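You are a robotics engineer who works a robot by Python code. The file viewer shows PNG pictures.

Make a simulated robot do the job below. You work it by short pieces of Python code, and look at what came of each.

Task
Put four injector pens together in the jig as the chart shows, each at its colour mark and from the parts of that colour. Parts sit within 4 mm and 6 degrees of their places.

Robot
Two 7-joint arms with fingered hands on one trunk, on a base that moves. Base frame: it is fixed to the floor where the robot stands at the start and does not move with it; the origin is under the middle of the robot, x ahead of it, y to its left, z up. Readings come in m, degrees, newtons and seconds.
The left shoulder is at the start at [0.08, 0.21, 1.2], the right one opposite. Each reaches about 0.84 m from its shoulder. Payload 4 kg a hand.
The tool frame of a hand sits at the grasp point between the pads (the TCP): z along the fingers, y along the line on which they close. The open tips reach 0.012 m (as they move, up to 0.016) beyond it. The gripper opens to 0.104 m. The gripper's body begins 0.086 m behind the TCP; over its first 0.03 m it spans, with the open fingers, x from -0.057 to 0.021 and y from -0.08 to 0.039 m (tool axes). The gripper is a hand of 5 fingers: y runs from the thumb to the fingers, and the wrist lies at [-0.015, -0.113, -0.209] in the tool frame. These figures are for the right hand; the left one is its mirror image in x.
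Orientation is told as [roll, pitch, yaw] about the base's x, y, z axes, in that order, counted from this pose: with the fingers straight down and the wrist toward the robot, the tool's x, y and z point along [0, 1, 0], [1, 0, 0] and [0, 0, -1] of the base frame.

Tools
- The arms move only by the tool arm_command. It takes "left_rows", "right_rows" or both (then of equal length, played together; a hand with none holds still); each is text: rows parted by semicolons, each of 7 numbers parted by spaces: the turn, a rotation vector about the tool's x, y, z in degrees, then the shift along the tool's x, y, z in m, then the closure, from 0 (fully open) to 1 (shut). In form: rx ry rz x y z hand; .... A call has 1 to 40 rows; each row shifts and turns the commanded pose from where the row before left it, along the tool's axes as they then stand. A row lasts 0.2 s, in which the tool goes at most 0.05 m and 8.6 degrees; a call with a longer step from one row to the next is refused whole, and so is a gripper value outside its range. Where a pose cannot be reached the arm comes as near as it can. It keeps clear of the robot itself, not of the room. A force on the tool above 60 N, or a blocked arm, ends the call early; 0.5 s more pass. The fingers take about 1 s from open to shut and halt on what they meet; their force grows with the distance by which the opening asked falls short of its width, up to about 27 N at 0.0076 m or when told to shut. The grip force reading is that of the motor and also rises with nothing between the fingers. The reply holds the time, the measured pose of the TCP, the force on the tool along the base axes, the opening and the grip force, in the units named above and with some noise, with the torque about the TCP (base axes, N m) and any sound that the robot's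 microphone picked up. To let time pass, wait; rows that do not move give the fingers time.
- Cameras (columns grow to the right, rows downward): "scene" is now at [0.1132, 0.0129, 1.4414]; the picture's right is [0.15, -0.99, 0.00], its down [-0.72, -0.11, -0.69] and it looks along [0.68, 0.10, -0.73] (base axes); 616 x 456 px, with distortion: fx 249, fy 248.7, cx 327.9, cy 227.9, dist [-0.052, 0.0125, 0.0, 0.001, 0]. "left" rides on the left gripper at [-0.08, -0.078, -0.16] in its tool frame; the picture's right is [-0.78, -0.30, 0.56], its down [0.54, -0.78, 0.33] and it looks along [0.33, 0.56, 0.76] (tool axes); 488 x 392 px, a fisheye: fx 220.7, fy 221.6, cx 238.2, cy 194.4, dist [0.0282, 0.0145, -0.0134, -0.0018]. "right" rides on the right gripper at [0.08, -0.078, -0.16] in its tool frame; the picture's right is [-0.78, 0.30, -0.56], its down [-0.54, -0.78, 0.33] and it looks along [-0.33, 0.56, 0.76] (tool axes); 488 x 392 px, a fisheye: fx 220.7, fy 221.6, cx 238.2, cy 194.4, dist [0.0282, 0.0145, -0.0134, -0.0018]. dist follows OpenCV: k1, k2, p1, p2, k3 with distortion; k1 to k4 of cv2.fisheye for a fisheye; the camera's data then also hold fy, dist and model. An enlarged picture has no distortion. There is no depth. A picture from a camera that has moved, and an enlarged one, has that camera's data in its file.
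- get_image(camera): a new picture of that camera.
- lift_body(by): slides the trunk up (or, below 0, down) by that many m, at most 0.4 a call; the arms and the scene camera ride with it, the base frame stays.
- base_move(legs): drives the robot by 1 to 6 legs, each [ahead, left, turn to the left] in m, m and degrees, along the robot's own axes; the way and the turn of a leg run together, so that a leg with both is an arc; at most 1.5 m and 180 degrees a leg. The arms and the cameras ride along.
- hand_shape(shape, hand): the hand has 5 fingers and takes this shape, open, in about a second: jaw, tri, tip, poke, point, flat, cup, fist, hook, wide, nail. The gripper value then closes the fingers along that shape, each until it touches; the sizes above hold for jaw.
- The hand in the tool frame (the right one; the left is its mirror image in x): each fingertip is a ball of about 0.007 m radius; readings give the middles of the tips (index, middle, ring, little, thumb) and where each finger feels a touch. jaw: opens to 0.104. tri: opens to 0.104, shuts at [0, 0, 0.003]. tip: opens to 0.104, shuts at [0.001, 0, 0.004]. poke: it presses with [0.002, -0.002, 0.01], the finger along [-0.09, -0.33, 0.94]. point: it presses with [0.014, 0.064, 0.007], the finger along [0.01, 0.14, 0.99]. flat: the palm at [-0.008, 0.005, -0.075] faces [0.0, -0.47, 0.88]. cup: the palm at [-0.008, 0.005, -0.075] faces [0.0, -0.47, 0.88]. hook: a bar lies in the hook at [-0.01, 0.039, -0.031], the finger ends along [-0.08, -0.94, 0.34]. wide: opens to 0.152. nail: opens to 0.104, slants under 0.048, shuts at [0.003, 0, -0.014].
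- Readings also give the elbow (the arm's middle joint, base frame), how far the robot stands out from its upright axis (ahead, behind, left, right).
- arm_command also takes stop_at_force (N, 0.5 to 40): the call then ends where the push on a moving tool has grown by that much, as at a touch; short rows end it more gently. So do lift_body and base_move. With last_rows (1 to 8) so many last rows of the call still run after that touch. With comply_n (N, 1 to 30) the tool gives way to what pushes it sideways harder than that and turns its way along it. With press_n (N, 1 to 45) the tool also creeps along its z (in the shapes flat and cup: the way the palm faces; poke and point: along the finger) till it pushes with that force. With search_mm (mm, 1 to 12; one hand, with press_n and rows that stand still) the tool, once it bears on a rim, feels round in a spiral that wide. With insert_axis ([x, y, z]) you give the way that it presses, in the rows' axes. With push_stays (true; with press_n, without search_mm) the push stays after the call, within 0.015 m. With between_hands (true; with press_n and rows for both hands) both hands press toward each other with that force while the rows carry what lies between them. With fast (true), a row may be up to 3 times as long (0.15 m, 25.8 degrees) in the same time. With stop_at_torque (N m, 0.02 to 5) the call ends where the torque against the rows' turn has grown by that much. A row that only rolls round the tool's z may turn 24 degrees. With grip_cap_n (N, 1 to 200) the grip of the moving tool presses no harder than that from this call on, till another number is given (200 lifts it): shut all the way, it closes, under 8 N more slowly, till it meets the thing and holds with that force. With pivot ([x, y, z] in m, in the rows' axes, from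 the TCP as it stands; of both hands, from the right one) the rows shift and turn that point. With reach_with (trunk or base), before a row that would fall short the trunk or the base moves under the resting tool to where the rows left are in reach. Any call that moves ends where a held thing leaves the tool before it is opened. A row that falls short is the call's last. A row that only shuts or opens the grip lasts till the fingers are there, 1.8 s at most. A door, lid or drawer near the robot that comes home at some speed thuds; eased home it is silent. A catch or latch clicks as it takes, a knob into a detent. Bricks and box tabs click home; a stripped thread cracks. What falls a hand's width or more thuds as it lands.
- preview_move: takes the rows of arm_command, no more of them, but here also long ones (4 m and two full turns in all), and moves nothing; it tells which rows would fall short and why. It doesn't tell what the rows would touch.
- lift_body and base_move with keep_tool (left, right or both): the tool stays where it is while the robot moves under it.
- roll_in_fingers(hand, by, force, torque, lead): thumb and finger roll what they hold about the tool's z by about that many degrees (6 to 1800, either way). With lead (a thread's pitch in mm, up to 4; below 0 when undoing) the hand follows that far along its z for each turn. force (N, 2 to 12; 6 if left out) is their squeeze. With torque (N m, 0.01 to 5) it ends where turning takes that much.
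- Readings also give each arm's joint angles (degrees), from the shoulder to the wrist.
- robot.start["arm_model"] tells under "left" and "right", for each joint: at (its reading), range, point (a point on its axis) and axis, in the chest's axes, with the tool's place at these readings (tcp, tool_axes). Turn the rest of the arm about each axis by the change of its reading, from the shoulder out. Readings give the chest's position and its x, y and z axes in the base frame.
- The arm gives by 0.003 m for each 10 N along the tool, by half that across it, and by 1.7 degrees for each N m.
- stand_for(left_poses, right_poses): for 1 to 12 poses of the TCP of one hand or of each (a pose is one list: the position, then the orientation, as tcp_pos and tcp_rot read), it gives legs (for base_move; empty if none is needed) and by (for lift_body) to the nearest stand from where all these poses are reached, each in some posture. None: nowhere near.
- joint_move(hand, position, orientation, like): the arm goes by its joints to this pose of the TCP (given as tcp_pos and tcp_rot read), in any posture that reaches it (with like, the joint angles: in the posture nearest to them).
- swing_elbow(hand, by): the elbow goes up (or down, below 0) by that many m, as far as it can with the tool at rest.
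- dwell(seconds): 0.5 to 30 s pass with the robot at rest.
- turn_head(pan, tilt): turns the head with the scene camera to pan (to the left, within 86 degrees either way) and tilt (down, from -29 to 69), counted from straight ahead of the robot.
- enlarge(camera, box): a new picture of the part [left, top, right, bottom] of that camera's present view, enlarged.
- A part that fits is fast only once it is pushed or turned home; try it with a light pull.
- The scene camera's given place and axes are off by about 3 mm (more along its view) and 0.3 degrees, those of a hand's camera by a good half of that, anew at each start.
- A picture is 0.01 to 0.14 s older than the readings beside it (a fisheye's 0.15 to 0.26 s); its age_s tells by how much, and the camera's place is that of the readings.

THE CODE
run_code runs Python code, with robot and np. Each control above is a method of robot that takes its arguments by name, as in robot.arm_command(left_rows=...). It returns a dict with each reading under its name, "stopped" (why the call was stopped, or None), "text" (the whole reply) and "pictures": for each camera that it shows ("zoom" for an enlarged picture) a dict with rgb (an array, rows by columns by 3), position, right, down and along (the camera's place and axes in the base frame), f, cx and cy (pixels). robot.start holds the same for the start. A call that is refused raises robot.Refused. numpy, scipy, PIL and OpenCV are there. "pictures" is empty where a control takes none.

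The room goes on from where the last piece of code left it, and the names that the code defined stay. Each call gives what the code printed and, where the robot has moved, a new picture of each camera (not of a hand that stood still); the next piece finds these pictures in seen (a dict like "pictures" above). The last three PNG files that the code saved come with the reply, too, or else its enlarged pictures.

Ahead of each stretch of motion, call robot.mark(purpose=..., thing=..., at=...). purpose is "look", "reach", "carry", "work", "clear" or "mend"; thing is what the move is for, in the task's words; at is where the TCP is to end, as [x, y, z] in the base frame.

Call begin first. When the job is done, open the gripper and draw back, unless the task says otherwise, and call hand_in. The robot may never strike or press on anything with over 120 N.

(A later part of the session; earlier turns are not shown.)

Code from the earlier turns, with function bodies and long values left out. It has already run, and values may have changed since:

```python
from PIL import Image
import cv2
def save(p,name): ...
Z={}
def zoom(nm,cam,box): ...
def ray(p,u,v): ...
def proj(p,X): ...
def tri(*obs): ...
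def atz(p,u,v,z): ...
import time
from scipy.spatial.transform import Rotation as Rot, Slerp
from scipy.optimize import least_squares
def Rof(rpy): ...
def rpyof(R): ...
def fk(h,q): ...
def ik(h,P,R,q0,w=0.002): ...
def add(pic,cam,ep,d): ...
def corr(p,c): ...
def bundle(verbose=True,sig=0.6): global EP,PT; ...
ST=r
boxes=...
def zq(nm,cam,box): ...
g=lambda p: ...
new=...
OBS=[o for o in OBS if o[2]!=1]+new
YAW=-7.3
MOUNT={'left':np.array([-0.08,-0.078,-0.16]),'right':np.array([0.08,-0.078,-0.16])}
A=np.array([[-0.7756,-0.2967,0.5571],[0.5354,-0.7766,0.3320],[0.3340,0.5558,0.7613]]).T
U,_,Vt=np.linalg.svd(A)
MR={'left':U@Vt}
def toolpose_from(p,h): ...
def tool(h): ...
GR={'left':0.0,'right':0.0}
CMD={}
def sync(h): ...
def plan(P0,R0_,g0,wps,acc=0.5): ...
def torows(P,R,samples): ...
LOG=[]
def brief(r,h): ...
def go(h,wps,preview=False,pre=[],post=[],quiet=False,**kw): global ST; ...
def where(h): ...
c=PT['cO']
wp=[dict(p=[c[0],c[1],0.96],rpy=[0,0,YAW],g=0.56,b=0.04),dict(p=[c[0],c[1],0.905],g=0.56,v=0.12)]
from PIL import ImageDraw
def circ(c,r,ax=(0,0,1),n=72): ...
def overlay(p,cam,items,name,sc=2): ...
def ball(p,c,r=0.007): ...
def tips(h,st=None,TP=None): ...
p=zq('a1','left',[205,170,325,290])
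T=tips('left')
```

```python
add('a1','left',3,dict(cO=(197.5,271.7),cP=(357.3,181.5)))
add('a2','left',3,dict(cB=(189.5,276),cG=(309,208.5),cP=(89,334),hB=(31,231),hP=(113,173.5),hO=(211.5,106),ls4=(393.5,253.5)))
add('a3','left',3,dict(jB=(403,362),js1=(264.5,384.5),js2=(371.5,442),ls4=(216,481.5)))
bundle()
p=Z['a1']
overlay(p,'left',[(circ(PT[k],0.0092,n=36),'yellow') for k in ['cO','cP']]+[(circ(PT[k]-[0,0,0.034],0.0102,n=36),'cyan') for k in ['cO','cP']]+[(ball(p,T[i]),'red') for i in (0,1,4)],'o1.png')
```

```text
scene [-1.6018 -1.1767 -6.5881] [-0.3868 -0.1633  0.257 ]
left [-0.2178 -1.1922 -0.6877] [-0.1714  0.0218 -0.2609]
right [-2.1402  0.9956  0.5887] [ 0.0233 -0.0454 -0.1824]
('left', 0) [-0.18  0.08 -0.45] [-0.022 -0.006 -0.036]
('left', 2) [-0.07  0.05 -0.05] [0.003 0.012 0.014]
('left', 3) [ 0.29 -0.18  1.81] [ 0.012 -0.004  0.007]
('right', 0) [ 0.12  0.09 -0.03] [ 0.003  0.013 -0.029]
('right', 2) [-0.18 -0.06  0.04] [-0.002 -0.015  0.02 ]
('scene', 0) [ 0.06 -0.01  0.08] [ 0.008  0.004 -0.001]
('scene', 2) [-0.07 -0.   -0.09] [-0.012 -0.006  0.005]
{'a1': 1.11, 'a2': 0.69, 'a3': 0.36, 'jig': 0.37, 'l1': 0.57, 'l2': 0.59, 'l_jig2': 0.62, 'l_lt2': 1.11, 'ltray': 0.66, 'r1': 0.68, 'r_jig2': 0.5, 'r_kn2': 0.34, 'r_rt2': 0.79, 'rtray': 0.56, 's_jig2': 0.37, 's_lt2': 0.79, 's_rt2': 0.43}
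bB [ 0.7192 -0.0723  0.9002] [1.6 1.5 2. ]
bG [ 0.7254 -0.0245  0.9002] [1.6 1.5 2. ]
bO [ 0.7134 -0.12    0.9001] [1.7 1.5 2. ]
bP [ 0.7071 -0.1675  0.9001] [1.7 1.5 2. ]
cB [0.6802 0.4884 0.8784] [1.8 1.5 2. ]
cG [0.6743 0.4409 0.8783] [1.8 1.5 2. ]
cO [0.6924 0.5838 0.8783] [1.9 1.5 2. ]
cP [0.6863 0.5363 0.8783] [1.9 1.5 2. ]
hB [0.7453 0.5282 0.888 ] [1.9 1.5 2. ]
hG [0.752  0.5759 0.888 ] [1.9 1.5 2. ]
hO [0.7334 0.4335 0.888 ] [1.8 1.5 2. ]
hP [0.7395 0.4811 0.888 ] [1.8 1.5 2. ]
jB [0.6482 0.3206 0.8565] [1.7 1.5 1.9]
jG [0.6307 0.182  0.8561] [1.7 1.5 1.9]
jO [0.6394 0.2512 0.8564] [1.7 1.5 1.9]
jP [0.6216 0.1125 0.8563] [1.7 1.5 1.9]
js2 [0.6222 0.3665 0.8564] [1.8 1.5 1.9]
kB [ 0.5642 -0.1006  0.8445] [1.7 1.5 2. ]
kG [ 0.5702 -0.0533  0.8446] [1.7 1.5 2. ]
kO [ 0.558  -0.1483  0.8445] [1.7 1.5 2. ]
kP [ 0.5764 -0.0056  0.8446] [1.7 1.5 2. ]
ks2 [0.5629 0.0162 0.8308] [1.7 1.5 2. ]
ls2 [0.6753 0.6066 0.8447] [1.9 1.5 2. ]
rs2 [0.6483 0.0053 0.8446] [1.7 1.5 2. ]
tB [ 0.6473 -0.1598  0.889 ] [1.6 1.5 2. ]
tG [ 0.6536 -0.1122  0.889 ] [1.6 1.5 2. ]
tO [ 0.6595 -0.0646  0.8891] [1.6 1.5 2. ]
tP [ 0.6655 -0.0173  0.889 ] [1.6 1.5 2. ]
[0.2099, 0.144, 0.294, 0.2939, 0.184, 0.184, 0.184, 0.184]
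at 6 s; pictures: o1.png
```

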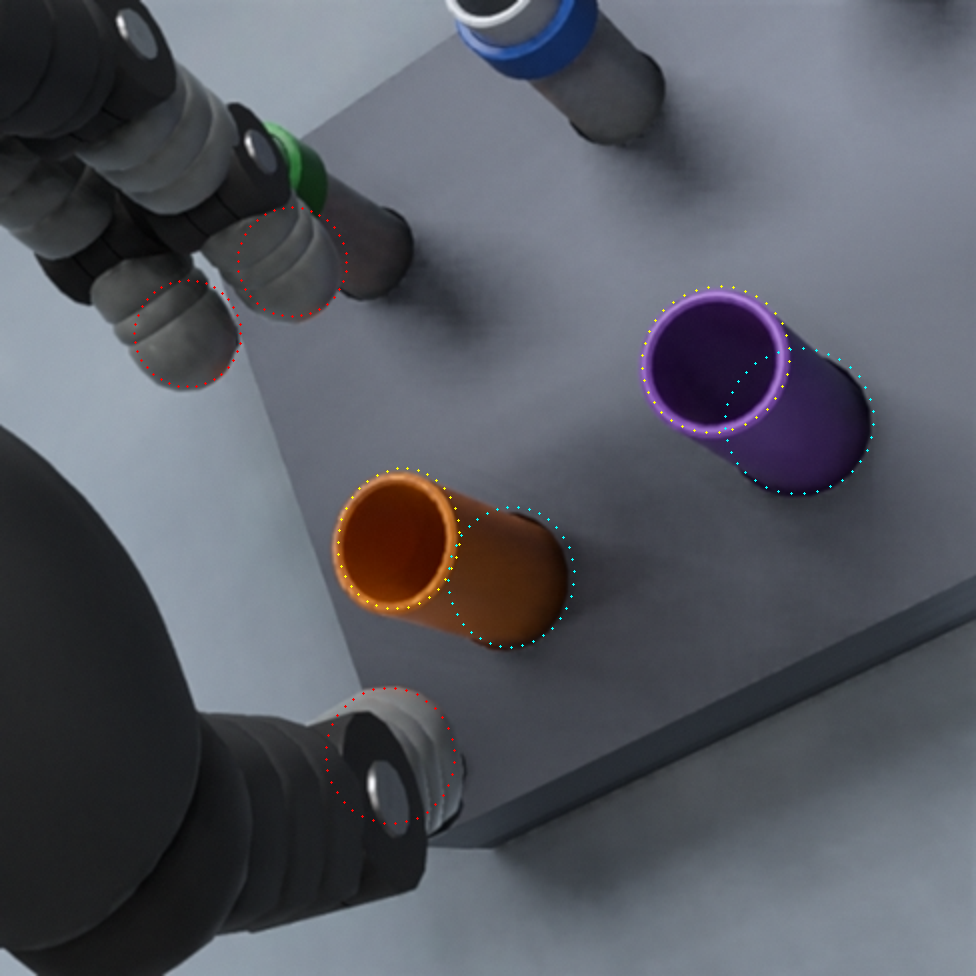

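```python
def rel(h,d,**k): return dict(p=CMD[h][0]+np.array(d),**k)
def still(g,n=1): return ['0 0 0 0 0 0 %.3f'%g]*n
robot.mark(purpose='reach',thing='orange cap',at=[0.692,0.583,0.873])
r=go('left',[rel('left',[-0.001,0.0012,-0.032],v=0.08)],post=still(1,1),grip_cap_n=12)
time.sleep(0.3);where('left');print(r['text'])
p=zq('a4','left',[205,170,325,290]);T=tips('left')
overlay(p,'left',[(ball(p,T[i]),'red') for i in (0,1,4)],'o1.png')
zq('a5','scene',[200,215,270,275]);save(Z['a5'],'a5.png')
```

```text
t 9.0 stopped: None tcp_pos=[0.691, 0.583, 0.8748] tcp_rot=[-0.1, 0.2, -7.3] contact_force=[0.3, 0.2, 0.1] moment=[-0.04, -0.01, -0.04] width=0.0102 gripper_force=8.4
    left_touch: [[-0.0062, 0.0099, 0.004], [0.0046, 0.0092, 0.0055], -, -, [-0.0013, -0.0076, 0.0029]]
    left joints allow a turn about the tool's z of: [170.0, -200.0]
left tool [0.6906 0.583  0.874 ] [-0.03  0.17 -7.38] minus cmd mm [-1.47 -1.39  1.03] reading minus tool [0.4 0.  0.8]
clock: 9.0
left_tcp_pos: [0.691, 0.583, 0.8748]
left_tcp_rot: [-0.1, 0.2, -7.3]
left_contact_force: [0.3, 0.2, 0.1]
left_moment: [-0.04, -0.01, -0.04]
left_width: 0.0102
left_gripper_force: 8.4
left_shape: tri
left_fingertips: [[-0.0091, 0.015, 0.0039], [0.0089, 0.012, 0.0049], [0.0248, -0.007, -0.0565], [0.0357, -0.0075, -0.0616], [0.0002, -0.0133, 0.0028]]
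left_touch: [[-0.0062, 0.0099, 0.004], [0.0046, 0.0092, 0.0055], -, -, [-0.0013, -0.0076, 0.0029]]
left_joint angles: [65.4, 31.6, -47.8, 96.0, 31.9, -79.5, -9.5]
left_elbow: [0.316, 0.608, 0.9354]
right_tcp_pos: [0.614, -0.1773, 1.1576]
right_tcp_rot: [-0.1, 0.1, -7.2]
right_contact_force: [-0.1, 0.2, -0.6]
right_moment: [0.01, 0.01, 0.0]
right_width: 0.1037
right_gripper_force: 0.0
right_shape: jaw
right_fingertips: [[0.0057, 0.0573, 0.003], [-0.0109, 0.0585, 0.0041], [-0.0279, 0.0592, 0.0004], [-0.0435, 0.0566, -0.0189], [0.0008, -0.0591, 0.0015]]
right_joint angles: [-13.2, 105.4, 71.5, 85.0, -68.4, -97.6, -68.2]
right_elbow: [0.4862, 0.1086, 1.2721]
left joints allow a turn about the tool's z of: [170.0, -200.0]
trunk travel left (down, up): [-0.575, 0.265]
robot x, y, heading: [0.1475, 0.2788, -7.4]
stands out: [0.598, 0.27, 0.435, 0.454]
chest position: [0.1489, 0.2763, 1.2006]
chest axes: [[0.992, -0.1259, -0.0027], [0.1259, 0.992, -0.0004], [0.0027, 0.0001, 1.0]]
head pan, tilt: [8.7, 46.6]
at 9 s; pictures: scene, left, o1.png, a5.png
```

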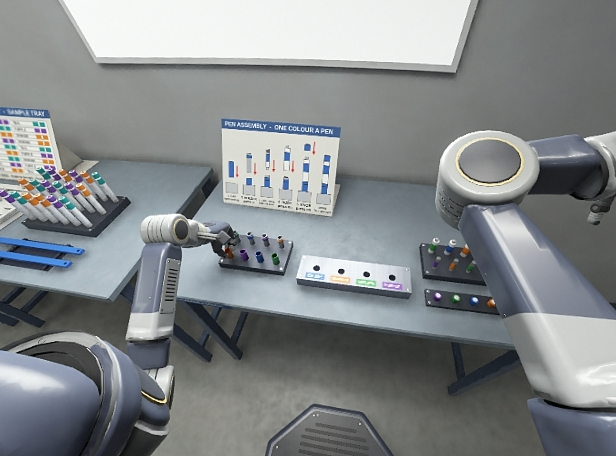

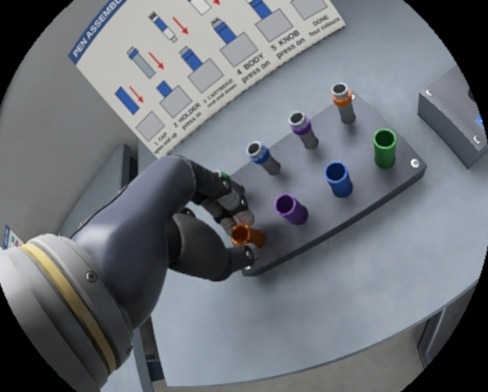

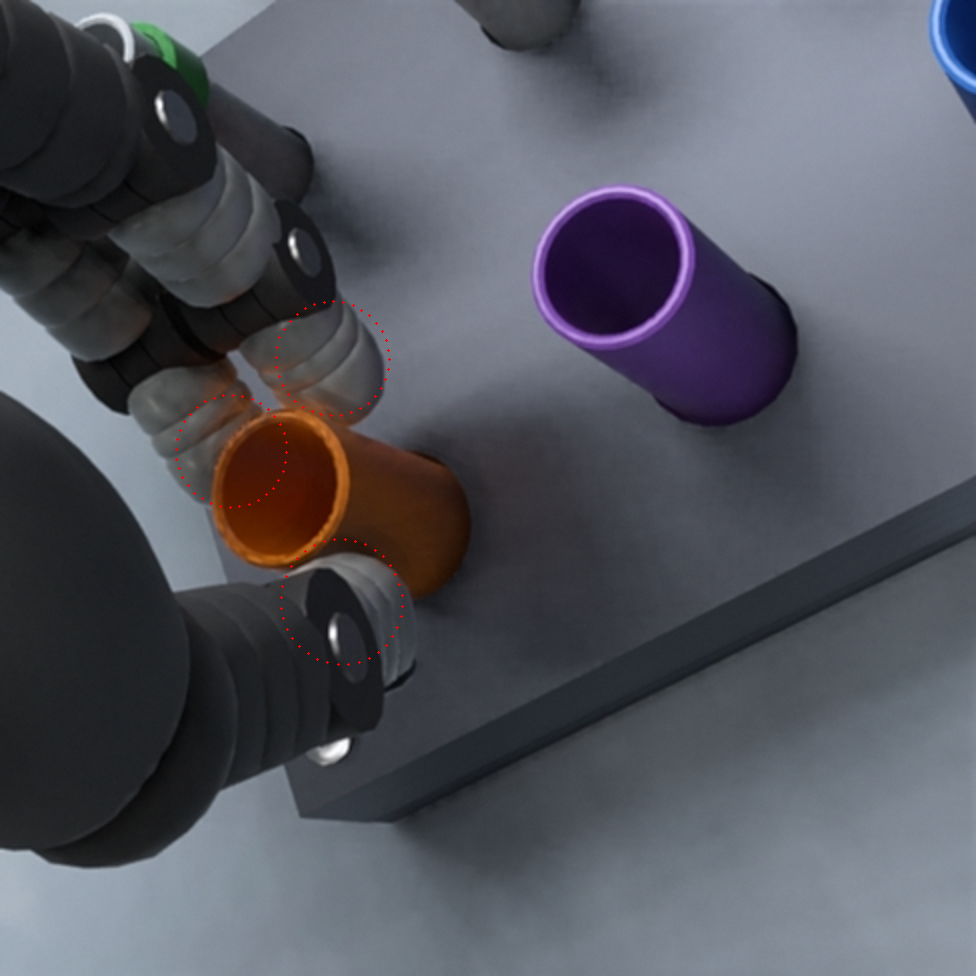

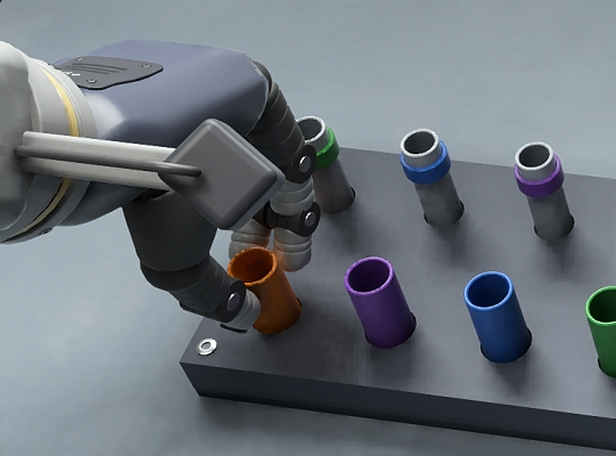

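```python
P=CMD['left'][0];d=PT['jO']-PT['cO'];tx,ty=P[0]+d[0],P[1]+d[1]
wp=[dict(p=[P[0],P[1],0.945],v=0.12,b=0.02),dict(p=[tx,ty,0.945],b=0.025),dict(p=[tx,ty,0.911],v=0.1)]
go('left',wp,preview=True)
robot.mark(purpose='carry',thing='orange cap',at=[tx,ty,0.873])
r=go('left',wp);time.sleep(0.4);where('left');print(ST['left_fingertips'],ST['left_joint angles'])
def boxfor(cam,X,m=10,p=None):
    p=p or robot.get_image(camera=cam)['pictures'][cam]
    uv=np.atleast_2d(proj(corr(p,cam),X));lo=uv.min(0)-m;hi=uv.max(0)+m
    H,W=p['rgb'].shape[:2]
    return [max(0,lo[0]),max(0,lo[1]),min(W,hi[0]),min(H,hi[1])]
p=zq('b1','left',[215,190,315,290]);save(p,'b1.png')
zq('b2','scene',boxfor('scene',[PT['jO'],PT['jO']+[0,0,0.07]],14));save(Z['b2'],'b2.png')
```

```text
14 every row is in reach
left fingertips at the last pose, as now bent (base frame): [[0.652, 0.241, 0.907], [0.651, 0.259, 0.906], [0.635, 0.277, 0.967], [0.635, 0.288, 0.973], [0.625, 0.253, 0.908]]
t 12.8 stopped: None tcp_pos=[0.6374, 0.2493, 0.9115] tcp_rot=[0.0, 0.2, -7.3] contact_force=[-0.1, 0.1, 0.3] moment=[-0.02, 0.03, -0.02] width=0.0103 gripper_force=8.5
    left_touch: [[-0.0058, 0.0101, 0.0044], [0.0063, 0.0078, 0.0046], -, -, [-0.0008, -0.0075, 0.0039]]
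    left joints allow a turn about the tool's z of: [210.0, -30.0]
left tool [0.6366 0.25   0.9105] [-0.01  0.17 -7.26] minus cmd mm [-2.51 -1.73 -0.54] reading minus tool [ 0.8 -0.7  1. ]
[[-0.0084, 0.0144, 0.0046], [0.0086, 0.0114, 0.0036], [0.0253, -0.004, -0.0664], [0.0362, -0.0066, -0.07], [0.0002, -0.0114, 0.0036]] [15.4, 39.8, -59.8, 102.6, 8.0, -96.3, 49.0]
at 13 s; pictures: scene, left, b1.png, b2.png
```

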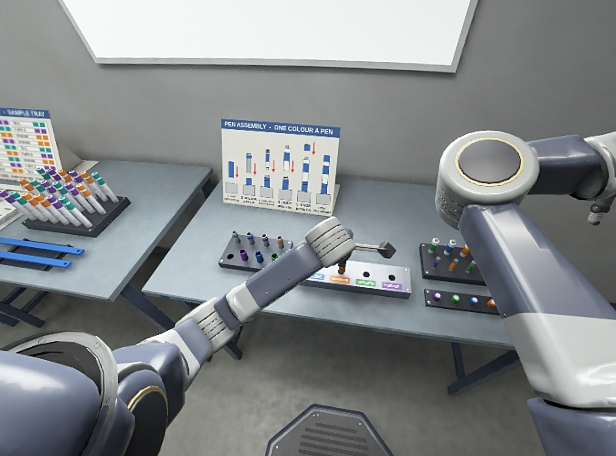

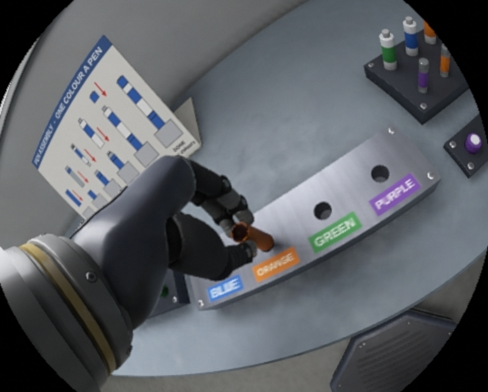

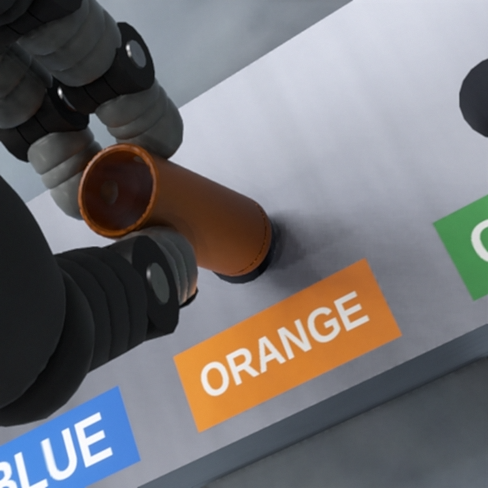

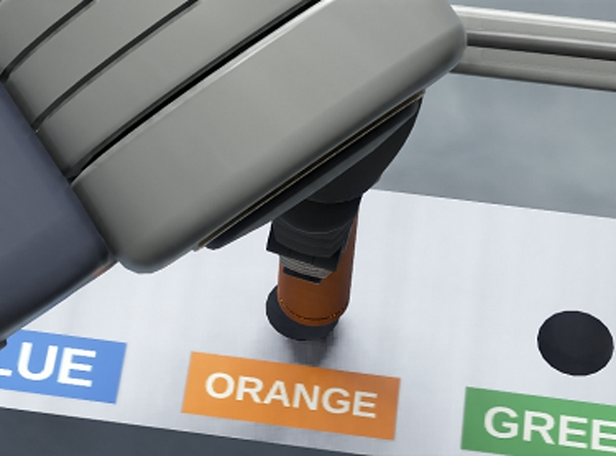

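```python
from scipy.ndimage import map_coordinates, gaussian_filter
def axis_of(t): a=np.array([t[0],t[1],1.]);return a/np.linalg.norm(a)
def feats(spec,b,a,cp):
    e=cp-b;e=e-(e@a)*a;D=np.linalg.norm(e);u=e/D;w=np.cross(a,u);P=[];Tn=[]
    for f in spec:
        if f[0]=='sil':
            _,r,s0,s1=f;s=np.linspace(s0,s1,max(3,int((s1-s0)/0.001)))
            for sg in (1,-1):
                n=(r/D)*u+sg*np.sqrt(max(0,1-(r/D)**2))*w
                P.append(b+s[:,None]*a+r*n);Tn.append(np.tile(a,(len(s),1)))
        else:
            _,r,s,p0,p1=f;ph=np.radians(np.linspace(p0,p1,max(3,int((p1-p0)/7))))
            P.append(b+s*a+r*(np.cos(ph)[:,None]*u+np.sin(ph)[:,None]*w));Tn.append(-np.sin(ph)[:,None]*u+np.cos(ph)[:,None]*w)
    return np.vstack(P),np.vstack(Tn)
def hidden(cp,X,caps):
    h=np.zeros(len(X),bool);d=X-cp;L=np.linalg.norm(d,axis=1);d=d/L[:,None]
    for p0,p1,r in caps:
        for t in np.linspace(0,1,max(2,int(np.linalg.norm(p1-p0)/(r*0.4))+1)):
            c=p0+(p1-p0)*t-cp;s=d@c
            h|=((c@c-s*s)<r*r)&(s<L+0.003)
    return h
def hidden_cyl(cp,X,b,a,r,s0,s1):
    # does the sight line to X pass through the cylinder?
    t=np.linspace(0.0008,0.16,320);d=cp-X;d/=np.linalg.norm(d,axis=1)[:,None]
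    Q=X[:,None]+t[None,:,None]*d[:,None]-b;s=Q@a;rr=np.linalg.norm(Q-s[...,None]*a,axis=2)
    return ((rr<r)&(s>s0)&(s<s1)).any(1)
def handcaps(h,st=None,TP=None):
    P,R=TP or tool(h);t=np.array((st or ST)[h+'_fingertips']);m=1 if h=='right' else -1
    c=[(t[4],t[4]+[0,-0.016,-0.008],0.0098),(t[4]+[0,-0.016,-0.008],np.array([0,-0.042,-0.05]),0.0135),
       (np.array([0,-0.042,-0.05]),np.array([-0.01*m,-0.04,-0.09]),0.022),(np.array([-0.015*m,-0.03,-0.1]),np.array([-0.015*m,-0.113,-0.209]),0.045)]
    for i in (0,1): c.append((t[i],t[i]+[0,0.014,-0.018],0.0078))
    return [(P+R@a,P+R@b,r) for a,b,r in c]
def prep(p):
    if 'lab' not in p:
        im=np.asarray(p['rgb']).astype(np.float32)
        p['lab']=np.stack([gaussian_filter(im[...,k],0.8) for k in range(3)])
    return p['lab']
def find_edges(p,uv,nrm,w):
    im=prep(p);t=np.arange(-w-1,w+1.01,0.5);tg=np.stack([-nrm[:,1],nrm[:,0]],1)
    prof=0
    for o in (-1.5,0,1.5):
        S=uv[:,None]+t[None,:,None]*nrm[:,None]+o*tg[:,None]
        prof=prof+np.stack([map_coordinates(c,[S[...,1],S[...,0]],order=1,mode='nearest') for c in im],-1)/3
    G=np.linalg.norm(prof[:,2:]-prof[:,:-2],axis=2);tt=t[1:-1]
    loc=np.zeros_like(G,bool);loc[:,1:-1]=(G[:,1:-1]>=G[:,:-2])&(G[:,1:-1]>G[:,2:])
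    sc=np.sqrt(G)*np.exp(-0.5*(tt/(0.8*w))**2)*loc;i=np.clip(sc.argmax(1),1,len(tt)-2);k=np.arange(len(uv))
    g0,g1,g2=G[k,i-1],G[k,i],G[k,i+1];off=tt[i]+0.25*(g0-g2)/np.minimum(g0-2*g1+g2,-1e-6)
    H,W=im.shape[1:];ok=(sc.max(1)>1.2)&(uv[:,0]>3)&(uv[:,0]<W-4)&(uv[:,1]>3)&(uv[:,1]<H-4)
    return uv+np.clip(off,-w,w)[:,None]*nrm,ok
def shifted(q,d): q=dict(q);q['position']=q['position']+d;return q
def fit(pics,objs,caps=[],wins=(2.0,1.2,0.8,0.5,0.4),camsig={'scene':0.0004,'left':0.002,'right':0.002},name='fit.png',cam0=None,show=True):
    """objs: dicts spec,b,t,sb (3 sigmas or None=fixed),st,solid[(r,s0,s1)]. Returns objs and camera shifts."""
    Q=[corr(p,p['cam']) for p in pics];cams=sorted({p['cam'] for p in pics})
    free=[i for i,o in enumerate(objs) if o.get('sb') is not None]
    x0=np.concatenate([np.r_[objs[i]['b'],objs[i].get('t',[0,0])] for i in free]+[np.array((cam0 or {}).get(c,[0,0,0]),float) for c in cams])
    sg=np.concatenate([np.r_[objs[i]['sb'],[objs[i].get('st',0.05)]*2] for i in free]+[[camsig[c]]*3 for c in cams])
    x=x0.copy()
    for j,i in enumerate(free):
        if 'b0' in objs[i]: x[5*j:5*j+3]=objs[i]['b0']
        if 't0' in objs[i]: x[5*j+3:5*j+5]=objs[i]['t0']
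    def un(x):
        st=[(np.array(o['b'],float),axis_of(o.get('t',[0,0]))) for o in objs]
        for j,i in enumerate(free): st[i]=(x[5*j:5*j+3],axis_of(x[5*j+3:5*j+5]))
        return st,{c:x[5*len(free)+3*k:5*len(free)+3*k+3] for k,c in enumerate(cams)}
    for w in wins:
        st,cs=un(x);M=[]
        for k,(p,q) in enumerate(zip(pics,Q)):
            q=shifted(q,cs[p['cam']]);cp=q['position']
            for i,o in enumerate(objs):
                if not o['spec'] or p['cam'] in o.get('skip',()): continue
                X,Tn=feats(o['spec'],*st[i],cp)
                if ((X-cp)@q['along']).min()<0.02: continue
                uv=proj(q,X);H,W=p['rgb'].shape[:2]
                if not ((uv[:,0]>3)&(uv[:,0]<W-4)&(uv[:,1]>3)&(uv[:,1]<H-4)).any(): continue
                tg=proj(q,X+Tn*1e-4)-uv;tg/=np.linalg.norm(tg,axis=1)[:,None];nrm=np.stack([-tg[:,1],tg[:,0]],1)
                ppm=np.median(np.linalg.norm(proj(q,X+q['down']*1e-3)-uv,axis=1))
                hd=hidden(cp,X,caps)
                for i2,o2 in enumerate(objs):
                    if i2!=i:
                        for r_,s0,s1 in o2.get('solid',[]): hd|=hidden_cyl(cp,X,*st[i2],r_+0.0005,s0-0.0005,s1)
                E,ok=find_edges(p,uv,nrm,max(w*ppm,1.8));ok&=~hd
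                if ok.any(): M.append((k,i,ok,E[ok],nrm[ok],ppm))
        def f(x,split=False):
            st,cs=un(x);res=[]
            for k,i,ok,E,nrm,ppm in M:
                q=shifted(Q[k],cs[pics[k]['cam']]);X,_=feats(objs[i]['spec'],*st[i],q['position'])
                d=((np.atleast_2d(proj(q,X[ok]))-E)*nrm).sum(1)/ppm
                if split: res.append(d);continue
                c=max(0.15,w*0.3);res.append(np.sign(d)*c*np.sqrt(np.log1p((d/c)**2))/0.4)
            return res if split else np.concatenate(res+[(x-x0)/sg])
        s=least_squares(f,x,x_scale=sg);x=s.x
    st,cs=un(x);sd=np.sqrt(np.diag(np.linalg.inv(s.jac.T@s.jac)))
    out=[dict(o,b=st[i][0].copy(),t=st[i][1][:2]/st[i][1][2],a=st[i][1]) for i,o in enumerate(objs)]
    for o in out: o.pop('b0',None);o.pop('t0',None)
    if show:
        for j,i in enumerate(free): print(objs[i].get('name',i),'b',st[i][0],'tilt deg',np.degrees(out[i]['t']).round(2),'sd mm',(sd[5*j:5*j+3]*1000).round(2))
        print('cam shifts',{c:(v*1000).round(2).tolist() for c,v in cs.items()},'inliers',[(pics[m[0]]['cam'][0],objs[m[1]].get('name',m[1]),int((abs(d)<0.2).sum()),len(d)) for m,d in zip(M,f(x,True))])
    if name:
        ims=[]
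        for k,p in enumerate(pics):
            if p.get('noshow'): continue
            sc=760/p['rgb'].shape[0];im=Image.fromarray(np.asarray(p['rgb'])).resize((int(p['rgb'].shape[1]*sc),760),Image.BICUBIC);dr=ImageDraw.Draw(im)
            for kk,i,ok,E,nrm,ppm in M:
                if kk!=k: continue
                q=shifted(Q[k],cs[p['cam']]);X,_=feats(objs[i]['spec'],*st[i],q['position'])
                for (u,v) in (np.atleast_2d(proj(q,X[ok]))+0.5)*sc-0.5: dr.ellipse([u-1,v-1,u+1,v+1],fill='yellow' if i in free else 'cyan')
            ims.append(np.asarray(im))
        Image.fromarray(np.hstack(ims)).save(name)
    return out,cs
RC=0.0092
CAP=[('sil',RC,0.002,0.05),('arc',RC,0,-80,80),('arc',RC,0.052,95,265)]
RH=0.0097
def hole(k,**kw): return dict(name=k,spec=[('arc',RH,0,0,353)],b=PT[k],**kw)
P,R=tool('left');HC=handcaps('left')
p3=zq('b3','left',[300,150,400,250]);p3['noshow']=True
for rh in [0.0094,0.0097,0.0100]:
    RH=rh;o,cs=fit([p3,Z['b2']],[hole('jG'),hole('jP')],HC,name=None)
```

```text
cam shifts {'left': [0.26, -1.43, -0.13], 'scene': [0.15, 0.02, 0.06]} inliers [('l', 'jG', 24, 49), ('l', 'jP', 26, 49), ('s', 'jG', 19, 45)]
cam shifts {'left': [-0.26, -1.21, 1.29], 'scene': [-0.03, -0.06, 0.0]} inliers [('l', 'jG', 50, 50), ('l', 'jP', 50, 50), ('s', 'jG', 46, 46)]
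cam shifts {'left': [-0.94, -0.99, 2.76], 'scene': [0.07, 0.3, 0.01]} inliers [('l', 'jG', 22, 47), ('l', 'jP', 21, 38), ('s', 'jG', 25, 43)]
at 13 s; pictures: 073_zoom.png
```

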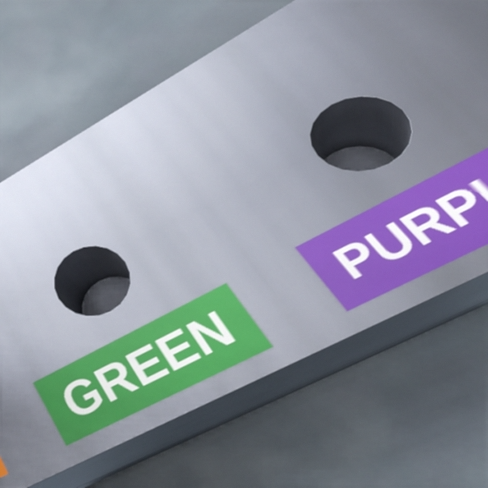

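```python
RH=0.0097
cap=dict(name='cap',spec=CAP,b=P+R@[0,0.001,0.047]+[0.001,-0.001,0],sb=[0.003,0.003,0.002],st=0.06,solid=[(RC,0,0.052)])
o,cs=fit([Z['b1'],Z['b2'],p3],[cap,hole('jO'),hole('jG'),hole('jP')],HC,wins=(3,2,1.2,0.8,0.5,0.4),cam0={'left':[-0.0003,-0.0012,0.0013]})
print((o[0]['b']-PT['jO'])*1000)
```

```text
cap b [0.6382 0.2488 0.8649] tilt deg [-1.55 -1.93] sd mm [0.5  0.37 1.3 ]
cam shifts {'left': [-0.21, -1.25, 1.11], 'scene': [-0.03, -0.06, 0.0]} inliers [('l', 'cap', 91, 100), ('l', 'jO', 8, 16), ('l', 'jG', 17, 17), ('s', 'jO', 10, 12), ('s', 'jG', 46, 46), ('l', 'jG', 50, 50), ('l', 'jP', 50, 50)]
[-1.1741 -2.4103  8.5323]
at 13 s; pictures: fit.png
```

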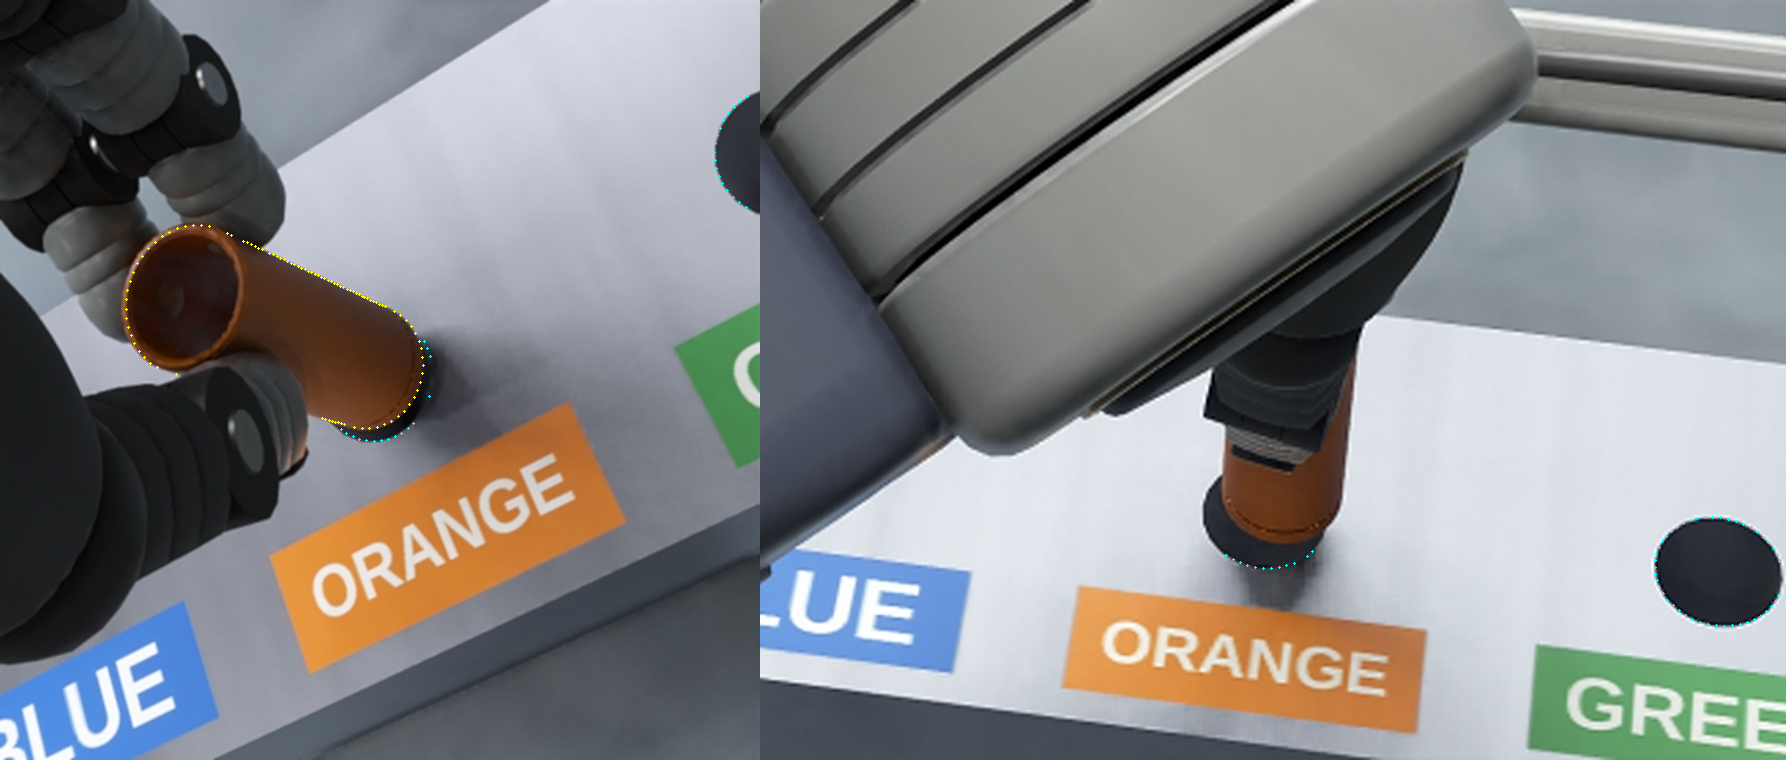

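```python
def handcaps(h,st=None,TP=None):
    P,R=TP or tool(h);t=np.array((st or ST)[h+'_fingertips']);m=1 if h=='right' else -1
    c=[(t[4],t[4]+[0,-0.016,-0.008],0.0092),(t[4]+[0,-0.016,-0.008],np.array([0,-0.042,-0.05]),0.012),
       (np.array([0,-0.042,-0.05]),np.array([-0.01*m,-0.04,-0.09]),0.018),(np.array([-0.015*m,-0.03,-0.1]),np.array([-0.015*m,-0.113,-0.209]),0.028)]
    for i in (0,1): c.append((t[i],t[i]+[0,0.014,-0.018],0.0075))
    return [(P+R@a,P+R@b,r) for a,b,r in c]
HC=handcaps('left')
for rc in [0.009,0.0094,0.0092]:
    CAP=[('sil',rc,0.002,0.05),('arc',rc,0,-80,80),('arc',rc,0.052,95,265)]
    cap=dict(name='cap',spec=CAP,b=P+R@[0,0.001,0.047]+[0.001,-0.001,0],sb=[0.003,0.003,0.002],st=0.06,solid=[(RC,0,0.052)])
    o,cs=fit([Z['b1'],Z['b2'],p3],[cap,hole('jO'),hole('jG'),hole('jP')],HC,wins=(3,2,1.2,0.8,0.5,0.4),cam0={'left':[-0.0003,-0.0012,0.0013]})
    print((o[0]['b']-PT['jO'])*1000, 'top in tool',R.T@(o[0]['b']+0.052*o[0]['a']-P-cs['left']))
```

```text
cap b [0.6387 0.2488 0.8638] tilt deg [-0.95 -1.36] sd mm [0.4  0.26 1.08]
cam shifts {'left': [-0.23, -1.24, 1.2], 'scene': [-0.01, -0.1, -0.03]} inliers [('l', 'cap', 80, 92), ('l', 'jO', 8, 17), ('l', 'jG', 17, 17), ('s', 'cap', 6, 6), ('s', 'jO', 14, 19), ('s', 'jG', 46, 46), ('l', 'jG', 50, 50), ('l', 'jP', 50, 50)]
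[-0.6838 -2.3593  7.4354] top in tool [-0.001   0.0016 -0.0041]
cap b [0.639  0.2495 0.8634] tilt deg [-1.63 -1.86] sd mm [0.41 0.3  1.12]
cam shifts {'left': [-0.22, -1.25, 1.15], 'scene': [-0.01, -0.08, -0.02]} inliers [('l', 'cap', 91, 98), ('l', 'jO', 8, 15), ('l', 'jG', 17, 17), ('s', 'cap', 4, 5), ('s', 'jO', 15, 19), ('s', 'jG', 46, 46), ('l', 'jG', 50, 50), ('l', 'jP', 50, 50)]
[-0.4036 -1.7317  7.0031] top in tool [-0.0009  0.0013 -0.0037]
cap b [0.6385 0.249  0.8644] tilt deg [-1.41 -1.88] sd mm [0.39 0.27 1.05]
cam shifts {'left': [-0.23, -1.23, 1.2], 'scene': [-0.01, -0.11, -0.04]} inliers [('l', 'cap', 90, 101), ('l', 'jO', 8, 18), ('l', 'jG', 17, 17), ('s', 'cap', 6, 6), ('s', 'jO', 14, 20), ('s', 'jG', 46, 46), ('l', 'jG', 50, 50), ('l', 'jP', 50, 50)]
[-0.9706 -2.2051  8.077 ] top in tool [-0.0014  0.001  -0.0047]
at 13 s; pictures: fit.png
```

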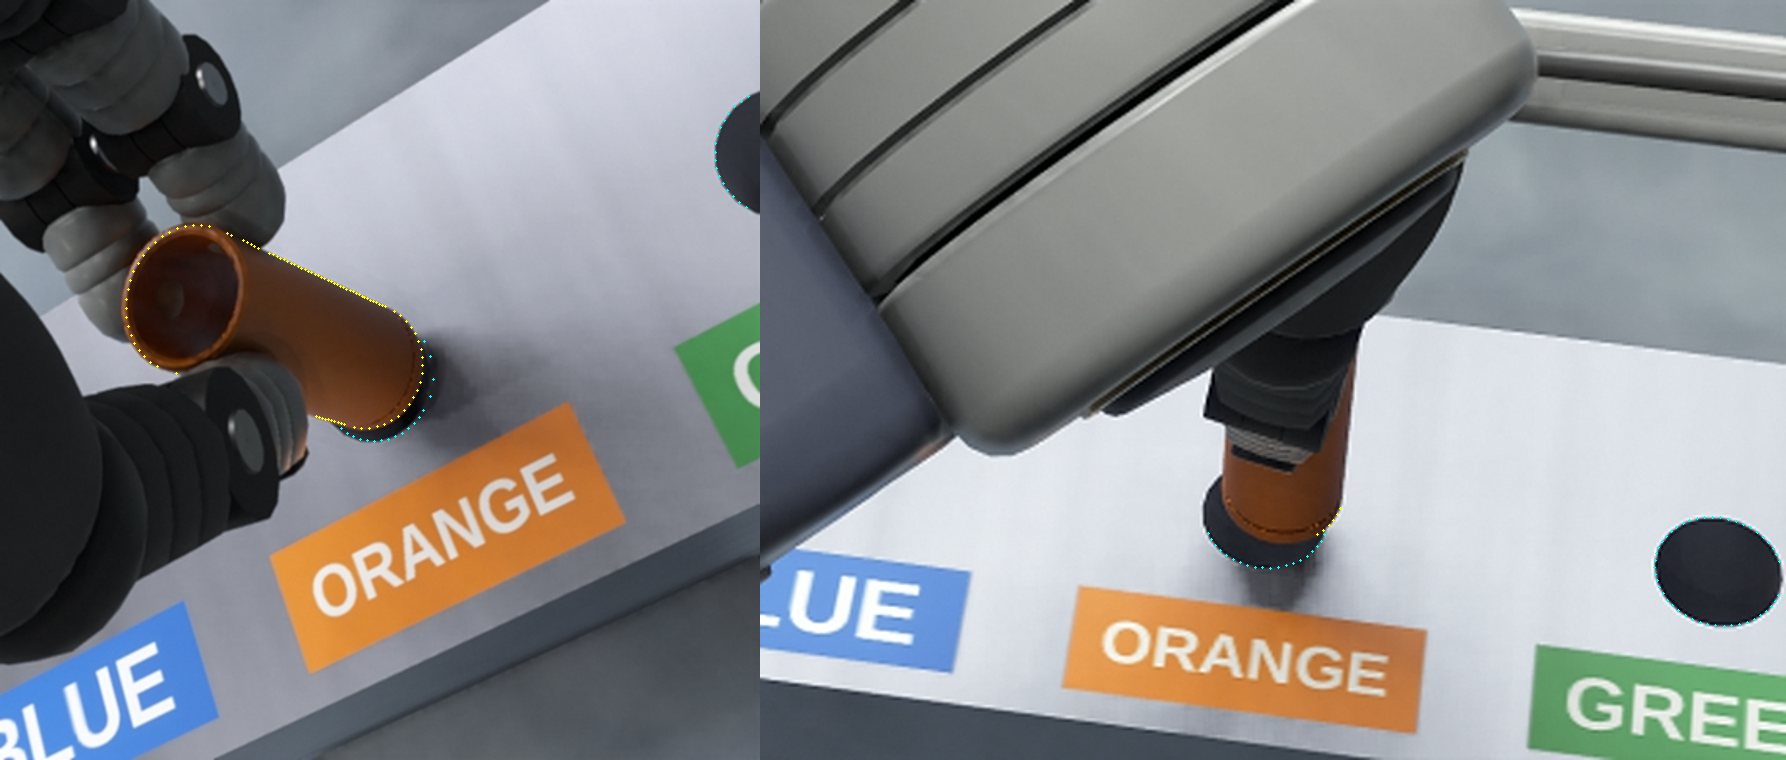

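```python
_hidden=hidden
def hidden(cp,X,caps):
    if cp[2]>1.35 and len(caps)>=6: caps=[caps[0],(caps[1][0],caps[1][1],0.009)]+caps[4:]
    return _hidden(cp,X,caps)
for rc in [0.009,0.0094,0.0092]:
    CAP=[('sil',rc,0.002,0.05),('arc',rc,0,-80,80),('arc',rc,0.052,95,265)]
    cap=dict(name='cap',spec=CAP,b=P+R@[0,0.001,0.047]+[0.001,-0.001,0],sb=[0.003,0.003,0.002],st=0.06,solid=[(RC,0,0.052)])
    o,cs=fit([Z['b1'],Z['b2'],p3],[cap,hole('jO'),hole('jG'),hole('jP')],HC,wins=(3,2,1.2,0.8,0.5,0.4),cam0={'left':[-0.0003,-0.0012,0.0013]})
    print((o[0]['b']-PT['jO'])*1000, 'top in tool',R.T@(o[0]['b']+0.052*o[0]['a']-P-cs['left']))
```

```text
cap b [0.639  0.2489 0.8631] tilt deg [-0.7  -1.02] sd mm [0.22 0.12 0.38]
cam shifts {'left': [-0.23, -1.24, 1.18], 'scene': [-0.0, -0.11, -0.04]} inliers [('l', 'cap', 77, 89), ('l', 'jO', 8, 16), ('l', 'jG', 17, 17), ('s', 'cap', 64, 70), ('s', 'jO', 19, 24), ('s', 'jG', 46, 46), ('l', 'jG', 50, 50), ('l', 'jP', 50, 50)]
[-0.4477 -2.2828  6.7298] top in tool [-0.0005  0.002  -0.0034]
cap b [0.6391 0.2495 0.863 ] tilt deg [-1.34 -1.47] sd mm [0.2  0.13 0.43]
cam shifts {'left': [-0.25, -1.23, 1.26], 'scene': [-0.0, -0.11, -0.06]} inliers [('l', 'cap', 90, 100), ('l', 'jO', 7, 18), ('l', 'jG', 17, 17), ('s', 'cap', 38, 69), ('s', 'jO', 19, 25), ('s', 'jG', 46, 46), ('l', 'jG', 50, 50), ('l', 'jP', 50, 50)]
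[-0.2921 -1.6911  6.6135] top in tool [-0.0004  0.0016 -0.0032]
cap b [0.639  0.2492 0.8633] tilt deg [-1.05 -1.18] sd mm [0.22 0.12 0.4 ]
cam shifts {'left': [-0.26, -1.23, 1.3], 'scene': [-0.01, -0.12, -0.07]} inliers [('l', 'cap', 79, 99), ('l', 'jO', 7, 18), ('l', 'jG', 17, 17), ('s', 'cap', 58, 70), ('s', 'jO', 20, 24), ('s', 'jG', 46, 46), ('l', 'jG', 50, 50), ('l', 'jP', 50, 50)]
[-0.4682 -2.0447  6.9524] top in tool [-0.0005  0.0017 -0.0035]
at 13 s; pictures: fit.png
```

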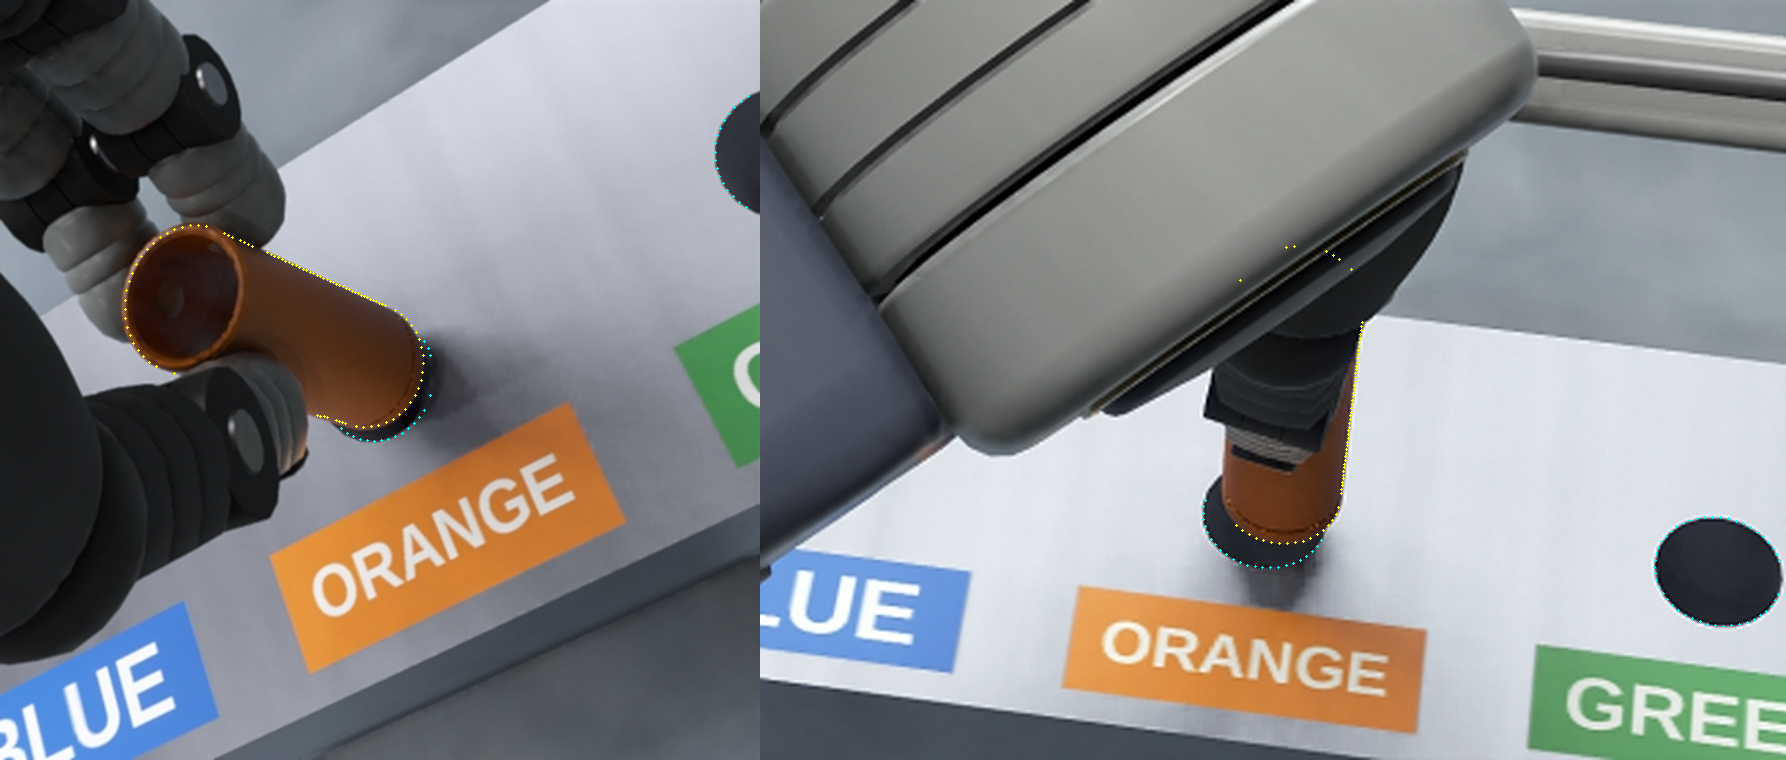

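```python
def aligned(h,part,Ptrue,target,tilt_gain=1.0,tax=np.array([0,0,1.])):
    """commanded pose that puts the part's lower end at target with its axis along tax"""
    rv=np.cross(part['a'],tax)*tilt_gain;Rc=Rot.from_rotvec(rv).as_matrix()
    Pn=np.array(target)+Rc@(Ptrue-part['b'])
    return CMD[h][0]+(Pn-Ptrue),Rc@CMD[h][1]
def run(h,samples,**kw):
    global ST
    P,R=CMD[h];rows=torows(P,R,samples)
    r=robot.arm_command(**{h+'_rows':';'.join(rows)},**kw);ST=r;LOG.append(r['text'])
    CMD[h]=(samples[-1][0],samples[-1][1]);GR[h]=samples[-1][2];brief(r,h)
    return r
def down_samples(h,Pa,Ra,steps,n0=2,g=None):
    P,R=CMD[h];g=GR[h] if g is None else g;sl=Slerp([0,1],Rot.from_matrix([R,Ra]))
    s=[(P+(Pa-P)*(i+1)/n0,sl((i+1)/n0).as_matrix(),g) for i in range(n0)]
    z=0
    for d in steps: z+=d;s.append((Pa-[0,0,z],Ra,g))
    return s
Pa,Ra=aligned('left',o[0],P+cs['left'],PT['jO']+[0,0,0.003])
print((Pa-CMD['left'][0])*1000,rpyof(Ra))
robot.mark(purpose='carry',thing='orange cap',at=list(Pa-[0,0,0.033]))
r=run('left',down_samples('left',Pa,Ra,[0.002,0.002,0.003,0.005,0.005,0.005,0.005,0.003,0.002,0.0015]),stop_at_force=5)
time.sleep(0.3);where('left')
save(zq('b4','left',[215,190,315,290]),'b4.png')
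```

```text
[ 1.3593  3.0402 -3.916 ] [-1.301   0.8951 -7.3102]
t 15.5 stopped: None tcp_pos=[0.6392, 0.2544, 0.8744] tcp_rot=[-1.0, 1.0, -7.6] contact_force=[0.5, -2.5, 0.7] moment=[-0.01, 0.0, -0.03] width=0.0094 gripper_force=12.0
    left_touch: [[-0.0065, 0.0111, 0.0043], [0.0051, 0.0086, 0.0034], -, -, [-0.0019, -0.0055, 0.0036]]
    left joints allow a turn about the tool's z of: [210.0, -50.0]
left tool [0.6382 0.2547 0.8738] [-1.09  0.95 -7.43] minus cmd mm [-2.24 -0.06  0.25] reading minus tool [ 1.  -0.3  0.6]
at 16 s; pictures: scene, left, b4.png
```

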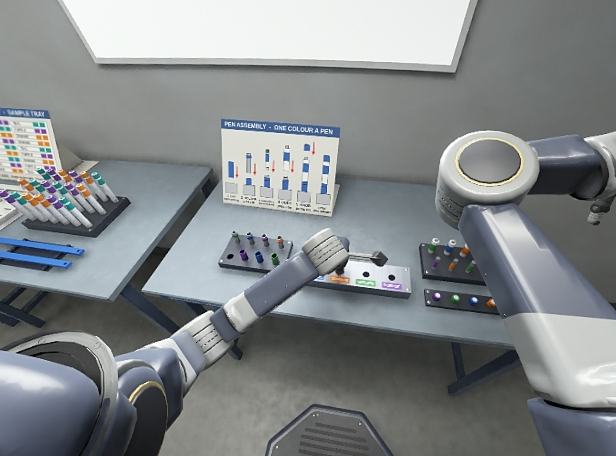

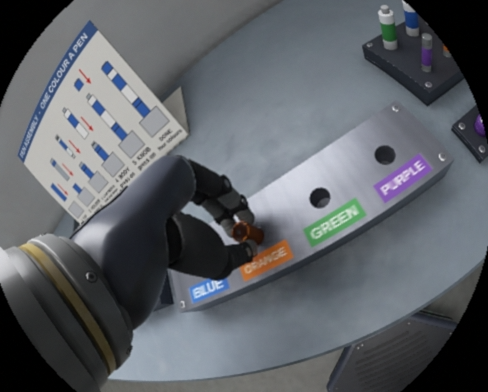

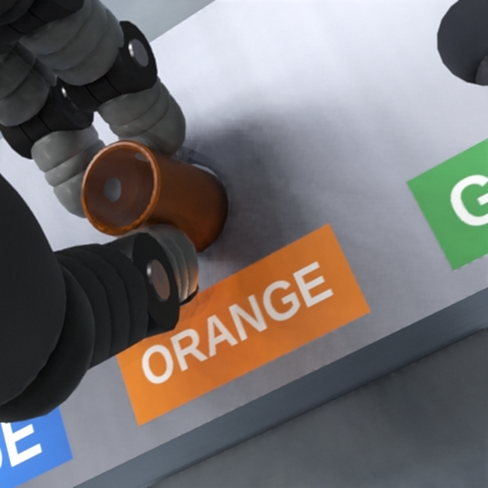

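```python
P,R=tool('left');HC=handcaps('left')
p3=zq('b5','left',[295,135,405,235]);p3['noshow']=True
CAPTOP=[('sil',RC,0.032,0.05),('arc',RC,0.052,95,265)]
cap=dict(name='cap',spec=CAPTOP,b=PT['jO']-[0,0,0.030],sb=[0.0005,0.0005,0.002],st=0.02,solid=[(RC,0,0.052)])
o,cs=fit([Z['b4'],p3],[cap,hole('jO'),hole('jG'),hole('jP')],HC,name=None)
for t in LOG: print([l for l in t.split('\n') if l.startswith(('chest','left_joint'))])
for q in [[63.2, 35.6, -45.4, 97.8, 33.7, -84.4, -6.8],[15.4, 39.8, -59.8, 102.6, 8.0, -96.3, 49.0],ST['left_joint angles']]:
    p_,R_,_=fk('left',q);print(np.array(ST['chest position'])+np.array(ST['chest axes'])@p_)
```

```text
cap b [0.6395 0.2514 0.8285] tilt deg [0.07 1.22] sd mm [0.46 0.42 1.09]
cam shifts {'left': [0.39, -0.19, 1.65]} inliers [('l', 'cap', 28, 38), ('l', 'jO', 5, 18), ('l', 'jG', 18, 18), ('l', 'jG', 50, 50), ('l', 'jP', 48, 50)]
['left_joint angles: [63.2, 35.6, -45.4, 97.8, 33.7, -84.4, -6.8]', 'chest position: [0.1489, 0.2763, 1.2007]', 'chest axes: [[0.992, -0.1259, -0.0027], [0.1259, 0.992, -0.0005], [0.0027, 0.0001, 1.0]]']
['left_joint angles: [65.4, 31.6, -47.8, 96.0, 31.9, -79.5, -9.5]', 'chest position: [0.1489, 0.2763, 1.2006]', 'chest axes: [[0.992, -0.1259, -0.0027], [0.1259, 0.992, -0.0004], [0.0027, 0.0001, 1.0]]']
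['left_joint angles: [15.4, 39.8, -59.8, 102.6, 8.0, -96.3, 49.0]', 'chest position: [0.1498, 0.2767, 1.2001]', 'chest axes: [[0.992, -0.1259, -0.0029], [0.1259, 0.992, 0.0003], [0.0028, -0.0007, 1.0]]']
['left_joint angles: [19.4, 35.1, -62.8, 100.4, 6.2, -89.7, 47.8]', 'chest position: [0.1496, 0.2762, 1.2]', 'chest axes: [[0.992, -0.126, -0.0028], [0.126, 0.992, 0.0007], [0.0027, -0.0011, 1.0]]']
[0.5983 0.7062 0.9107]
[0.6276 0.3711 0.9149]
[0.6287 0.3762 0.8788]
at 16 s; pictures: 081_zoom.png
```

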